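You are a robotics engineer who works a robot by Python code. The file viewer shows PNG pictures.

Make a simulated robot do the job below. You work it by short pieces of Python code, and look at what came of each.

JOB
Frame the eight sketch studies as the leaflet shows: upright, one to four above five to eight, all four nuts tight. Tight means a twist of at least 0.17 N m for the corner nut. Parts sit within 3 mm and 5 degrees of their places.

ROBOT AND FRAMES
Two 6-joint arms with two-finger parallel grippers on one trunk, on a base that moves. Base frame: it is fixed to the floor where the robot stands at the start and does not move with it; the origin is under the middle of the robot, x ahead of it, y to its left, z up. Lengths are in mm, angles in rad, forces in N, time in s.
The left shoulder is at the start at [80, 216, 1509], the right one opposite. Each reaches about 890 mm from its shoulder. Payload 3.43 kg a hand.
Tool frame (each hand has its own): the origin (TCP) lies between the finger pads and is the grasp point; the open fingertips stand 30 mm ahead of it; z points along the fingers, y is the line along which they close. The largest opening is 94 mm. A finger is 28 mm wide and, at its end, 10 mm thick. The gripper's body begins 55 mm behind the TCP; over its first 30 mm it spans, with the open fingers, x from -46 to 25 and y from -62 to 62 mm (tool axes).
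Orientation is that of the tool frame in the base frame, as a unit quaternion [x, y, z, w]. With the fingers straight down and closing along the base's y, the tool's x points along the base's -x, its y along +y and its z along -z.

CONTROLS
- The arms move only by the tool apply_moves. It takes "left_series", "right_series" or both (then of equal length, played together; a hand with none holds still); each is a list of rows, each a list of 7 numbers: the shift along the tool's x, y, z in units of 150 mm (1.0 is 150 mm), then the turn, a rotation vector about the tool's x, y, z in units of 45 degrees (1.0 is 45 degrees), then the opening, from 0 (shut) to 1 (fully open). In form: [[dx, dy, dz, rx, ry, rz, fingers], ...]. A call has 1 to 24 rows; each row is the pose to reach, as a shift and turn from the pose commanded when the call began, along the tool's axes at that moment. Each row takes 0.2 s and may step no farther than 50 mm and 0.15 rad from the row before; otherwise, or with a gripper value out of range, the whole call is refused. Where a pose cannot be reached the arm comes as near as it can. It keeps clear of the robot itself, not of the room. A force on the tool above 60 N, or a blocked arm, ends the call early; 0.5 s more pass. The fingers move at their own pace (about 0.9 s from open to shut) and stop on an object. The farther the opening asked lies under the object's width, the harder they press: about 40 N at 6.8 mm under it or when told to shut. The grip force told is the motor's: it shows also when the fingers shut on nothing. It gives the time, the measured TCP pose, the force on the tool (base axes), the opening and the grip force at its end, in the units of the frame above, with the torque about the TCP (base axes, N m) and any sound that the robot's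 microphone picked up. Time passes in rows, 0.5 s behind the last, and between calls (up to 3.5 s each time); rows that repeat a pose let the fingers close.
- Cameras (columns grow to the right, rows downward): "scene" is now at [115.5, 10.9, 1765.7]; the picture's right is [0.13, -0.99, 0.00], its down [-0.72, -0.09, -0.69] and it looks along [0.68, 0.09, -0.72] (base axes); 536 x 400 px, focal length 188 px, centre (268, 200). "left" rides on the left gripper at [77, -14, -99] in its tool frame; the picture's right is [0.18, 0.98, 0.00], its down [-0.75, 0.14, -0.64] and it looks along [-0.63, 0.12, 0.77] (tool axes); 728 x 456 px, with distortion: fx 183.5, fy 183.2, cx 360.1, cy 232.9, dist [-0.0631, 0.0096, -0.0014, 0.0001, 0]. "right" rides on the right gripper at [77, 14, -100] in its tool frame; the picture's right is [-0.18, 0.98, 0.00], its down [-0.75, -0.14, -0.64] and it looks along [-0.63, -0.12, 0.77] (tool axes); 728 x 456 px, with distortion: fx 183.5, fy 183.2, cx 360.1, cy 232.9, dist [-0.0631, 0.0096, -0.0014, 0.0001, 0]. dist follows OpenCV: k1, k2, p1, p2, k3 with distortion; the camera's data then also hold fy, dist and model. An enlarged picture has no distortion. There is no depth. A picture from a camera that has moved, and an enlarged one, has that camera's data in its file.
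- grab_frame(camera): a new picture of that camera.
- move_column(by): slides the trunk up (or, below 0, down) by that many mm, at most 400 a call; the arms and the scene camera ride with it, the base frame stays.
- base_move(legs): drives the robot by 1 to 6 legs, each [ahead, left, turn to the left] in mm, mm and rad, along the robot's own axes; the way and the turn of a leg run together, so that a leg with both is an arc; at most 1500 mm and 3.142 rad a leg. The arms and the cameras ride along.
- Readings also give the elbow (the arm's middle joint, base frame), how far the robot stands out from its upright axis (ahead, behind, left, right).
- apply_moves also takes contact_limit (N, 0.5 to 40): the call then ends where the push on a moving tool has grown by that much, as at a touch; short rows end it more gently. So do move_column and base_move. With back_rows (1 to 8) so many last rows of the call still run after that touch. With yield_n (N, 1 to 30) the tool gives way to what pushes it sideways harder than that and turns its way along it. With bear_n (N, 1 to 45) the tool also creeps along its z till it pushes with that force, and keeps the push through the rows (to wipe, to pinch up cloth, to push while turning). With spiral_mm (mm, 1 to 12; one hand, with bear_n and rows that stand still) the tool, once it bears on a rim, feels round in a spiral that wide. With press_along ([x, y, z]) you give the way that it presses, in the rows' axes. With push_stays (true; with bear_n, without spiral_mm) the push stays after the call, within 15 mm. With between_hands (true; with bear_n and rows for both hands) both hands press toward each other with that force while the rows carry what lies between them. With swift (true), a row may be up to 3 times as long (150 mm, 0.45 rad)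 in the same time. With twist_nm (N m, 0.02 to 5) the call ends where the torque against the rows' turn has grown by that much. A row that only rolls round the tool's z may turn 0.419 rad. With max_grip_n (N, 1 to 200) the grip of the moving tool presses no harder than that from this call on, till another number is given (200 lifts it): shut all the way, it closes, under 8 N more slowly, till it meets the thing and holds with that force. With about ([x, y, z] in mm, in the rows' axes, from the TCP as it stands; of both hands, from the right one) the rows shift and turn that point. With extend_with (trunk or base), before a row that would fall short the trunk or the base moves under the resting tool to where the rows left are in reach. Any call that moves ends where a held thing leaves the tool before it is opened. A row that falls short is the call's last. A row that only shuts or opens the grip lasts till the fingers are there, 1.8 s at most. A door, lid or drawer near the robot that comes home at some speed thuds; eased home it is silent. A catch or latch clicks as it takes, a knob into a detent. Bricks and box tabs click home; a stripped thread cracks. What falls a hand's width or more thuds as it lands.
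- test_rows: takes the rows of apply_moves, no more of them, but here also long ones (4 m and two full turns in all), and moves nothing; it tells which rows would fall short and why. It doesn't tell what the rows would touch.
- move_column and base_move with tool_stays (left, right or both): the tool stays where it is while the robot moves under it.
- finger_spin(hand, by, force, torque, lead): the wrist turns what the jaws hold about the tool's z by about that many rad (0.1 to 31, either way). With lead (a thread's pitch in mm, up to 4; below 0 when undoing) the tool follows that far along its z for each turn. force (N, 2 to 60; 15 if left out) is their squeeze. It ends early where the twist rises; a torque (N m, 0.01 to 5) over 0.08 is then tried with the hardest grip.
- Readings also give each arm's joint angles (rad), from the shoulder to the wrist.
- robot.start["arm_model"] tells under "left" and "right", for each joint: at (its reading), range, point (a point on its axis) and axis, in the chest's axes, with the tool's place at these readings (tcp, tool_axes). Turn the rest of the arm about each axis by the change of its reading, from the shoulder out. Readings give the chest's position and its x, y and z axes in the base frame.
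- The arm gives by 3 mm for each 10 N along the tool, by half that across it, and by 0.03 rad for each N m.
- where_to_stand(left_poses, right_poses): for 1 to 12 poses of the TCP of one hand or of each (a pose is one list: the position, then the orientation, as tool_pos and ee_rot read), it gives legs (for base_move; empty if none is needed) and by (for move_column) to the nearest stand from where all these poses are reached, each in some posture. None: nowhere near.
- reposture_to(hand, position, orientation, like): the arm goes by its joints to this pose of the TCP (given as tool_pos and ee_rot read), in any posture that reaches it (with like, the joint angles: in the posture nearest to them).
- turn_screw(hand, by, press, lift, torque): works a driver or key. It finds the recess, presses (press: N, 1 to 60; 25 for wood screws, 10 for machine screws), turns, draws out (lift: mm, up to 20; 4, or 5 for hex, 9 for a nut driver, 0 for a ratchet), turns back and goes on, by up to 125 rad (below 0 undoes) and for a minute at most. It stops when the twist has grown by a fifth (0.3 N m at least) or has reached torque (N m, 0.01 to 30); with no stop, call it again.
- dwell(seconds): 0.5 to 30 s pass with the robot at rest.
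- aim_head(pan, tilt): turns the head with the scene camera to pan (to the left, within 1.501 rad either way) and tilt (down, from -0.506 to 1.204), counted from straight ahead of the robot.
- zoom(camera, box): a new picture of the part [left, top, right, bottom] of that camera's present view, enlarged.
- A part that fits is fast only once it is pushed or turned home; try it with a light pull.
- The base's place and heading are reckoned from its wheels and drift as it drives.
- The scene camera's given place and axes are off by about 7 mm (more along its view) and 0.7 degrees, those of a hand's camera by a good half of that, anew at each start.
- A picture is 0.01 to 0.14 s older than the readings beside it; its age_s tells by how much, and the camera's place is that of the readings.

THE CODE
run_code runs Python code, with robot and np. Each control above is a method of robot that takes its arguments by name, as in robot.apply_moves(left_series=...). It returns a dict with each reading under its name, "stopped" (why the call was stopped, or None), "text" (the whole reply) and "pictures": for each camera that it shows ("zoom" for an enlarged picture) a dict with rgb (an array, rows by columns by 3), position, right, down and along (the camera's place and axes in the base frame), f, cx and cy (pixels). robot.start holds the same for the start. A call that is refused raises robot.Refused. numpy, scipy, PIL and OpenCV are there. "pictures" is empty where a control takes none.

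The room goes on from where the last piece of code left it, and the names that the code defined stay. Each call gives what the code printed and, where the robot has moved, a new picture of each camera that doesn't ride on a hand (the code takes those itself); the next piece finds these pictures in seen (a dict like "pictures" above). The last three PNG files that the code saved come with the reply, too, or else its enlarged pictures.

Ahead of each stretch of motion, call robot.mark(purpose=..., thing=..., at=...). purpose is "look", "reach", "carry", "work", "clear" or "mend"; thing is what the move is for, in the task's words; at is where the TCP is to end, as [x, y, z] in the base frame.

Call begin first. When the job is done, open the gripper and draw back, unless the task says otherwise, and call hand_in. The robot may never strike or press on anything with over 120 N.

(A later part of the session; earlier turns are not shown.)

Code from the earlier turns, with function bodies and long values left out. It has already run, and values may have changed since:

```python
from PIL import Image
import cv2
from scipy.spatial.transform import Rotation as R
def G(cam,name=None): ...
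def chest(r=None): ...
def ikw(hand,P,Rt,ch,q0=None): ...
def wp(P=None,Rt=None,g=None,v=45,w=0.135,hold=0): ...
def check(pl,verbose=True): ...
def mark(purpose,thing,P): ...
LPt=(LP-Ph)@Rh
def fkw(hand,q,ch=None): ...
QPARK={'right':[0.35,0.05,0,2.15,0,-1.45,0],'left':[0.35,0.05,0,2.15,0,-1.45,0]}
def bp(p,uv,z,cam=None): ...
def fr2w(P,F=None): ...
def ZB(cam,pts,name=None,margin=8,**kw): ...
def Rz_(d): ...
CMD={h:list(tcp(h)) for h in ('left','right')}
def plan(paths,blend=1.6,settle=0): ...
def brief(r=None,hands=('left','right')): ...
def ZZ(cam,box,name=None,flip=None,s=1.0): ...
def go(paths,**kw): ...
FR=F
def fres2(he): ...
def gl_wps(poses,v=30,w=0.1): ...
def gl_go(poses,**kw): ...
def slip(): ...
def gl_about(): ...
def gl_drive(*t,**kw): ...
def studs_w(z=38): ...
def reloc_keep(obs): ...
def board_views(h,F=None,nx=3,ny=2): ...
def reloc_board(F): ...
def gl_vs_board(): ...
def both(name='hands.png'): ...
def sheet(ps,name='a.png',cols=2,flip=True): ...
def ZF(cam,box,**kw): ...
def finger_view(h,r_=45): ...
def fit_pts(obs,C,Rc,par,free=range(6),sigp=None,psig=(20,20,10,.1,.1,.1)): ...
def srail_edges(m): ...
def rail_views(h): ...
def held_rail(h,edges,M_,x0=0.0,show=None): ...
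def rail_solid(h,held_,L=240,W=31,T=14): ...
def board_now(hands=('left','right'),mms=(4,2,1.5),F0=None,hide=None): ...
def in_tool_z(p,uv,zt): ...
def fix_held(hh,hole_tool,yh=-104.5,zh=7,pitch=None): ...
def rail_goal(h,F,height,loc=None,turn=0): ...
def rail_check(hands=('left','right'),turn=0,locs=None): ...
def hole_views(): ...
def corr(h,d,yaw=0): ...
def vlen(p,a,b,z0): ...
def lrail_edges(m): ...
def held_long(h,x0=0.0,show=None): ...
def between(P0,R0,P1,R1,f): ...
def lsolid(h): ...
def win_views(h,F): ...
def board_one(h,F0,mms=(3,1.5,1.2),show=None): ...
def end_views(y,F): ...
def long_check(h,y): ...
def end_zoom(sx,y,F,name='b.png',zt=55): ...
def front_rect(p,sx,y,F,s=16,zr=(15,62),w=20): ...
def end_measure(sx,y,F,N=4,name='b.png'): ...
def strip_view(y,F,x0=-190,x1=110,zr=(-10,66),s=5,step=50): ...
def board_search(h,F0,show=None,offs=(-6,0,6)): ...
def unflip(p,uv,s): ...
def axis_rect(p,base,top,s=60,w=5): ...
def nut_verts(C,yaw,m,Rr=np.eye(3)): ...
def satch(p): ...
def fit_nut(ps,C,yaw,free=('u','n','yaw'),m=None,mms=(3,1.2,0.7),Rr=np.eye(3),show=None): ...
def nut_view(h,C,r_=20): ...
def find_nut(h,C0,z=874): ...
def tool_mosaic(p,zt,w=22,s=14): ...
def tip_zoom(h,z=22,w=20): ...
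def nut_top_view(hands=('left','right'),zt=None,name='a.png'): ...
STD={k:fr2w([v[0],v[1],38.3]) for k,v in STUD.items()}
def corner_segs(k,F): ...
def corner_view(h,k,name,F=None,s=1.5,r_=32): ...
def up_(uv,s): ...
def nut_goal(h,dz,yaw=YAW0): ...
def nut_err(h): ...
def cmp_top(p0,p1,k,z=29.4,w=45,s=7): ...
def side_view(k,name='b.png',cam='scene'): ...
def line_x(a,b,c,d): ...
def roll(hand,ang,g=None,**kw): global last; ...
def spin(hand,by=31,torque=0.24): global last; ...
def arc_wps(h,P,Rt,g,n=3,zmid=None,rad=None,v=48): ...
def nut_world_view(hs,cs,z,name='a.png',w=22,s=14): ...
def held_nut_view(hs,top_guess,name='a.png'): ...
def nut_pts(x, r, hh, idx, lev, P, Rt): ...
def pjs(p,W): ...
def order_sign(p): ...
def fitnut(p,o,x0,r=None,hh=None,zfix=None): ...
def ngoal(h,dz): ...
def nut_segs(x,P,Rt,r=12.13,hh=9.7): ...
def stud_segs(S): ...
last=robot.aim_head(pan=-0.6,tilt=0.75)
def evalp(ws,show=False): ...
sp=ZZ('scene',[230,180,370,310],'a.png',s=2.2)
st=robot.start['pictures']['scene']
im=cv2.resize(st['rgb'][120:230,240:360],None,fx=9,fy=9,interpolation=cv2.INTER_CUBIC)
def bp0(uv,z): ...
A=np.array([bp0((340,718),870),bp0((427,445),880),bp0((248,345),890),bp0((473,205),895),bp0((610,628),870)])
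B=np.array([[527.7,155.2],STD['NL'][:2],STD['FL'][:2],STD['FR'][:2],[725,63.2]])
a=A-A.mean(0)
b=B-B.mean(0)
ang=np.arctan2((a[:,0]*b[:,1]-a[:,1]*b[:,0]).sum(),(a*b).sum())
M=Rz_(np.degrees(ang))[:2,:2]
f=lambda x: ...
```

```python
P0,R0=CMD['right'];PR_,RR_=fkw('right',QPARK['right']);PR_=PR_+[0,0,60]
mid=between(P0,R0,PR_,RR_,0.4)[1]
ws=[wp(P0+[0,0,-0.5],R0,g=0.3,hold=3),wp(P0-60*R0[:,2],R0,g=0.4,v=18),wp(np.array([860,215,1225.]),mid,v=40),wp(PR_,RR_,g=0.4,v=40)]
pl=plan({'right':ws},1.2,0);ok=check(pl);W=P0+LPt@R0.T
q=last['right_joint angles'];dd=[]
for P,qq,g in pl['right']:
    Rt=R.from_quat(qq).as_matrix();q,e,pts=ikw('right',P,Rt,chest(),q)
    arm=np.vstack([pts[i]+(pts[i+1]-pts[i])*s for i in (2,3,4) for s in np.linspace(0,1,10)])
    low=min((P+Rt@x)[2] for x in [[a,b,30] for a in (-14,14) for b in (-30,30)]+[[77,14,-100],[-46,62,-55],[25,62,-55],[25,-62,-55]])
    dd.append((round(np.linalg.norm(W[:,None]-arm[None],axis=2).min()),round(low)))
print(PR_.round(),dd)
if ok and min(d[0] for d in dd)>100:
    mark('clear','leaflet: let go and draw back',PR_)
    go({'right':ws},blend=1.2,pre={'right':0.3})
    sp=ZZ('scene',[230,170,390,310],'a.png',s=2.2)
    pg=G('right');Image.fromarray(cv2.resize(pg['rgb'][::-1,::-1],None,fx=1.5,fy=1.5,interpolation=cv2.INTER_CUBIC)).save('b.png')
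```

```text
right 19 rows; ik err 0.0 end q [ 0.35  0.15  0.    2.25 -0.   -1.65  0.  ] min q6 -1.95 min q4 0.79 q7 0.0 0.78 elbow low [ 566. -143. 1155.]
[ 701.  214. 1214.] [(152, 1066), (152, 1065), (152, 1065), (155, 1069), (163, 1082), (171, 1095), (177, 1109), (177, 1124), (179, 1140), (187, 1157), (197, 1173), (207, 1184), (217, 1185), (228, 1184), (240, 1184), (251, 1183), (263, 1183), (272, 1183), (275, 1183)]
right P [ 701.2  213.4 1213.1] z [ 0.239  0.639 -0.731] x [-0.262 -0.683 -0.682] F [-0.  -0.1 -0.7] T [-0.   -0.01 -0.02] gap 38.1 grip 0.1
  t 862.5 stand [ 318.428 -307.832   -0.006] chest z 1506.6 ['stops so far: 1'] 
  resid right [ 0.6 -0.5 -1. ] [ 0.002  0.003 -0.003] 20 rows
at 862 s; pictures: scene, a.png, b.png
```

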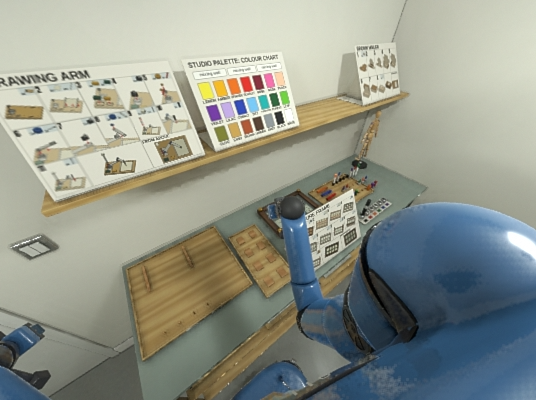

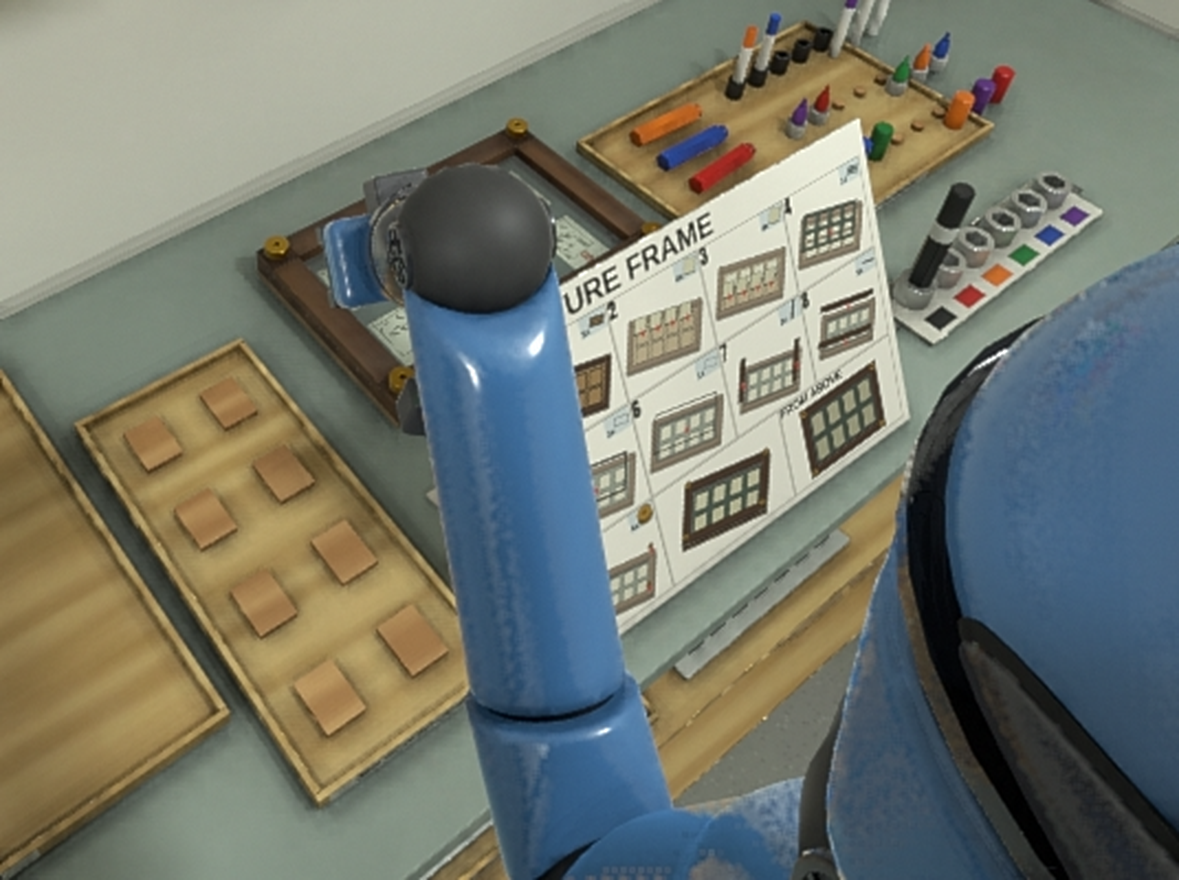

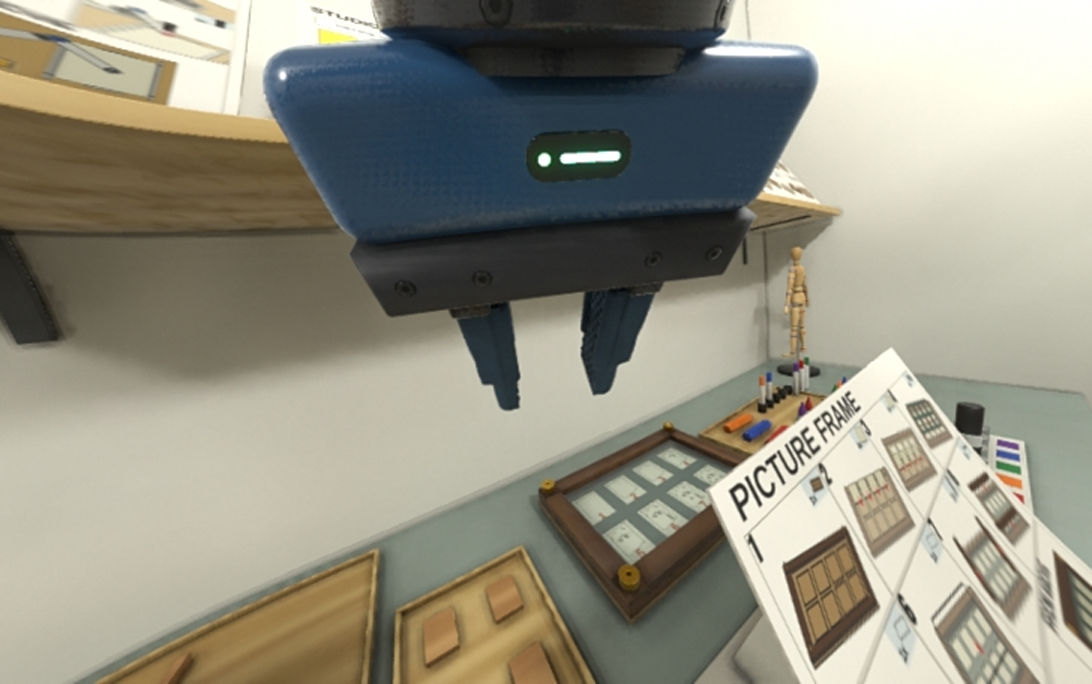

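```python
print('top-right',bp(sp,up_((859,119),2.2),1107).round(),'front-right foot',bp(sp,up_((910,419),2.2),849).round(),'(start: 1207,189 and 1201,32)')
pf=ZB('right',[fr2w([x,y,z],FR) for x in (-185,185) for y in (-125,125) for z in (0,45)],margin=3)
Image.fromarray(cv2.resize(pf['rgb'][::-1,::-1],None,fx=1.7,fy=1.7,interpolation=cv2.INTER_CUBIC)).save('a.png')
brief()
```

```text
top-right [1211.  183. 1107.] front-right foot [1202.   27.  849.] (start: 1207,189 and 1201,32)
left P [ -55.2  220.  1217.5] z [-0.225  0.645 -0.731] x [ 0.247 -0.688 -0.683] F [-0.5 -0.2 -0.1] T [-0.02 -0.02 -0.01] gap 37.6 grip 0.1
right P [ 701.2  213.4 1213.1] z [ 0.239  0.639 -0.731] x [-0.262 -0.683 -0.682] F [-0.  -0.1 -0.7] T [-0.   -0.01 -0.02] gap 38.1 grip 0.1
  t 862.5 stand [ 318.428 -307.832   -0.006] chest z 1506.6 ['stops so far: 1']
at 862 s; pictures: a.png
```

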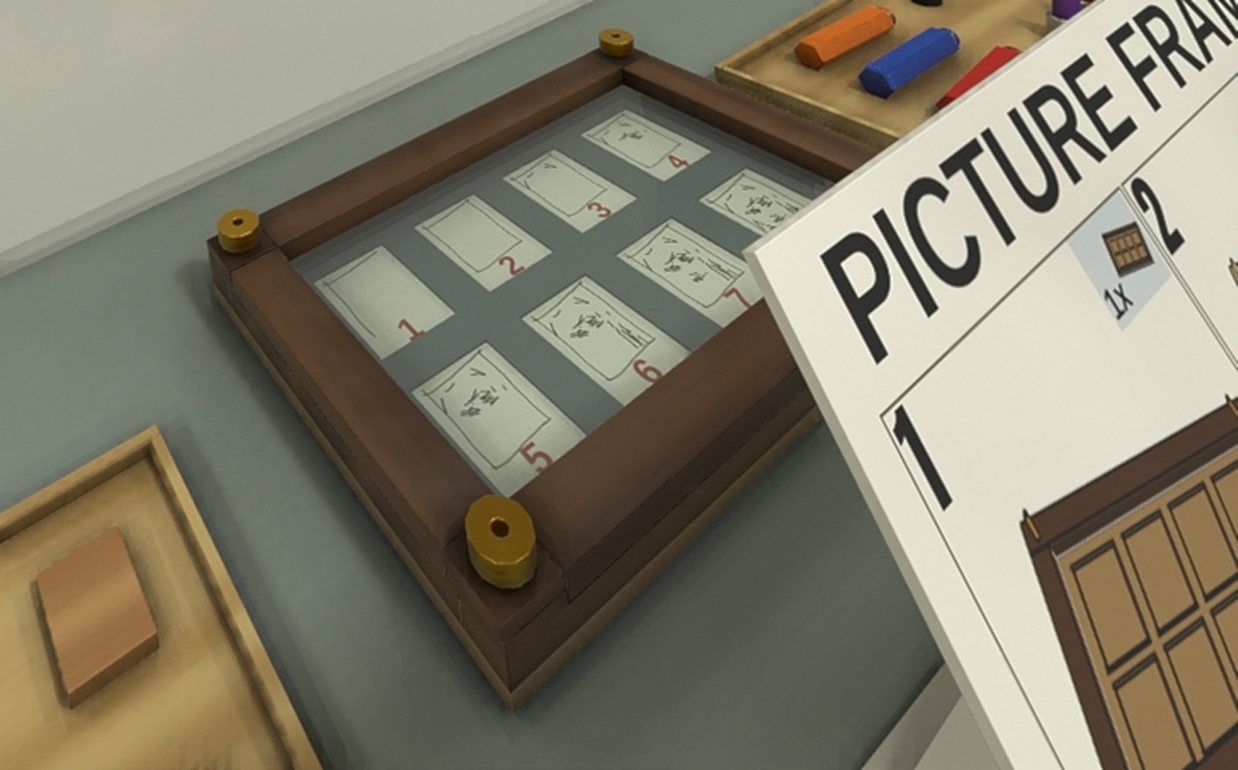

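Request:
hand_in()

```text
Handed in.
```

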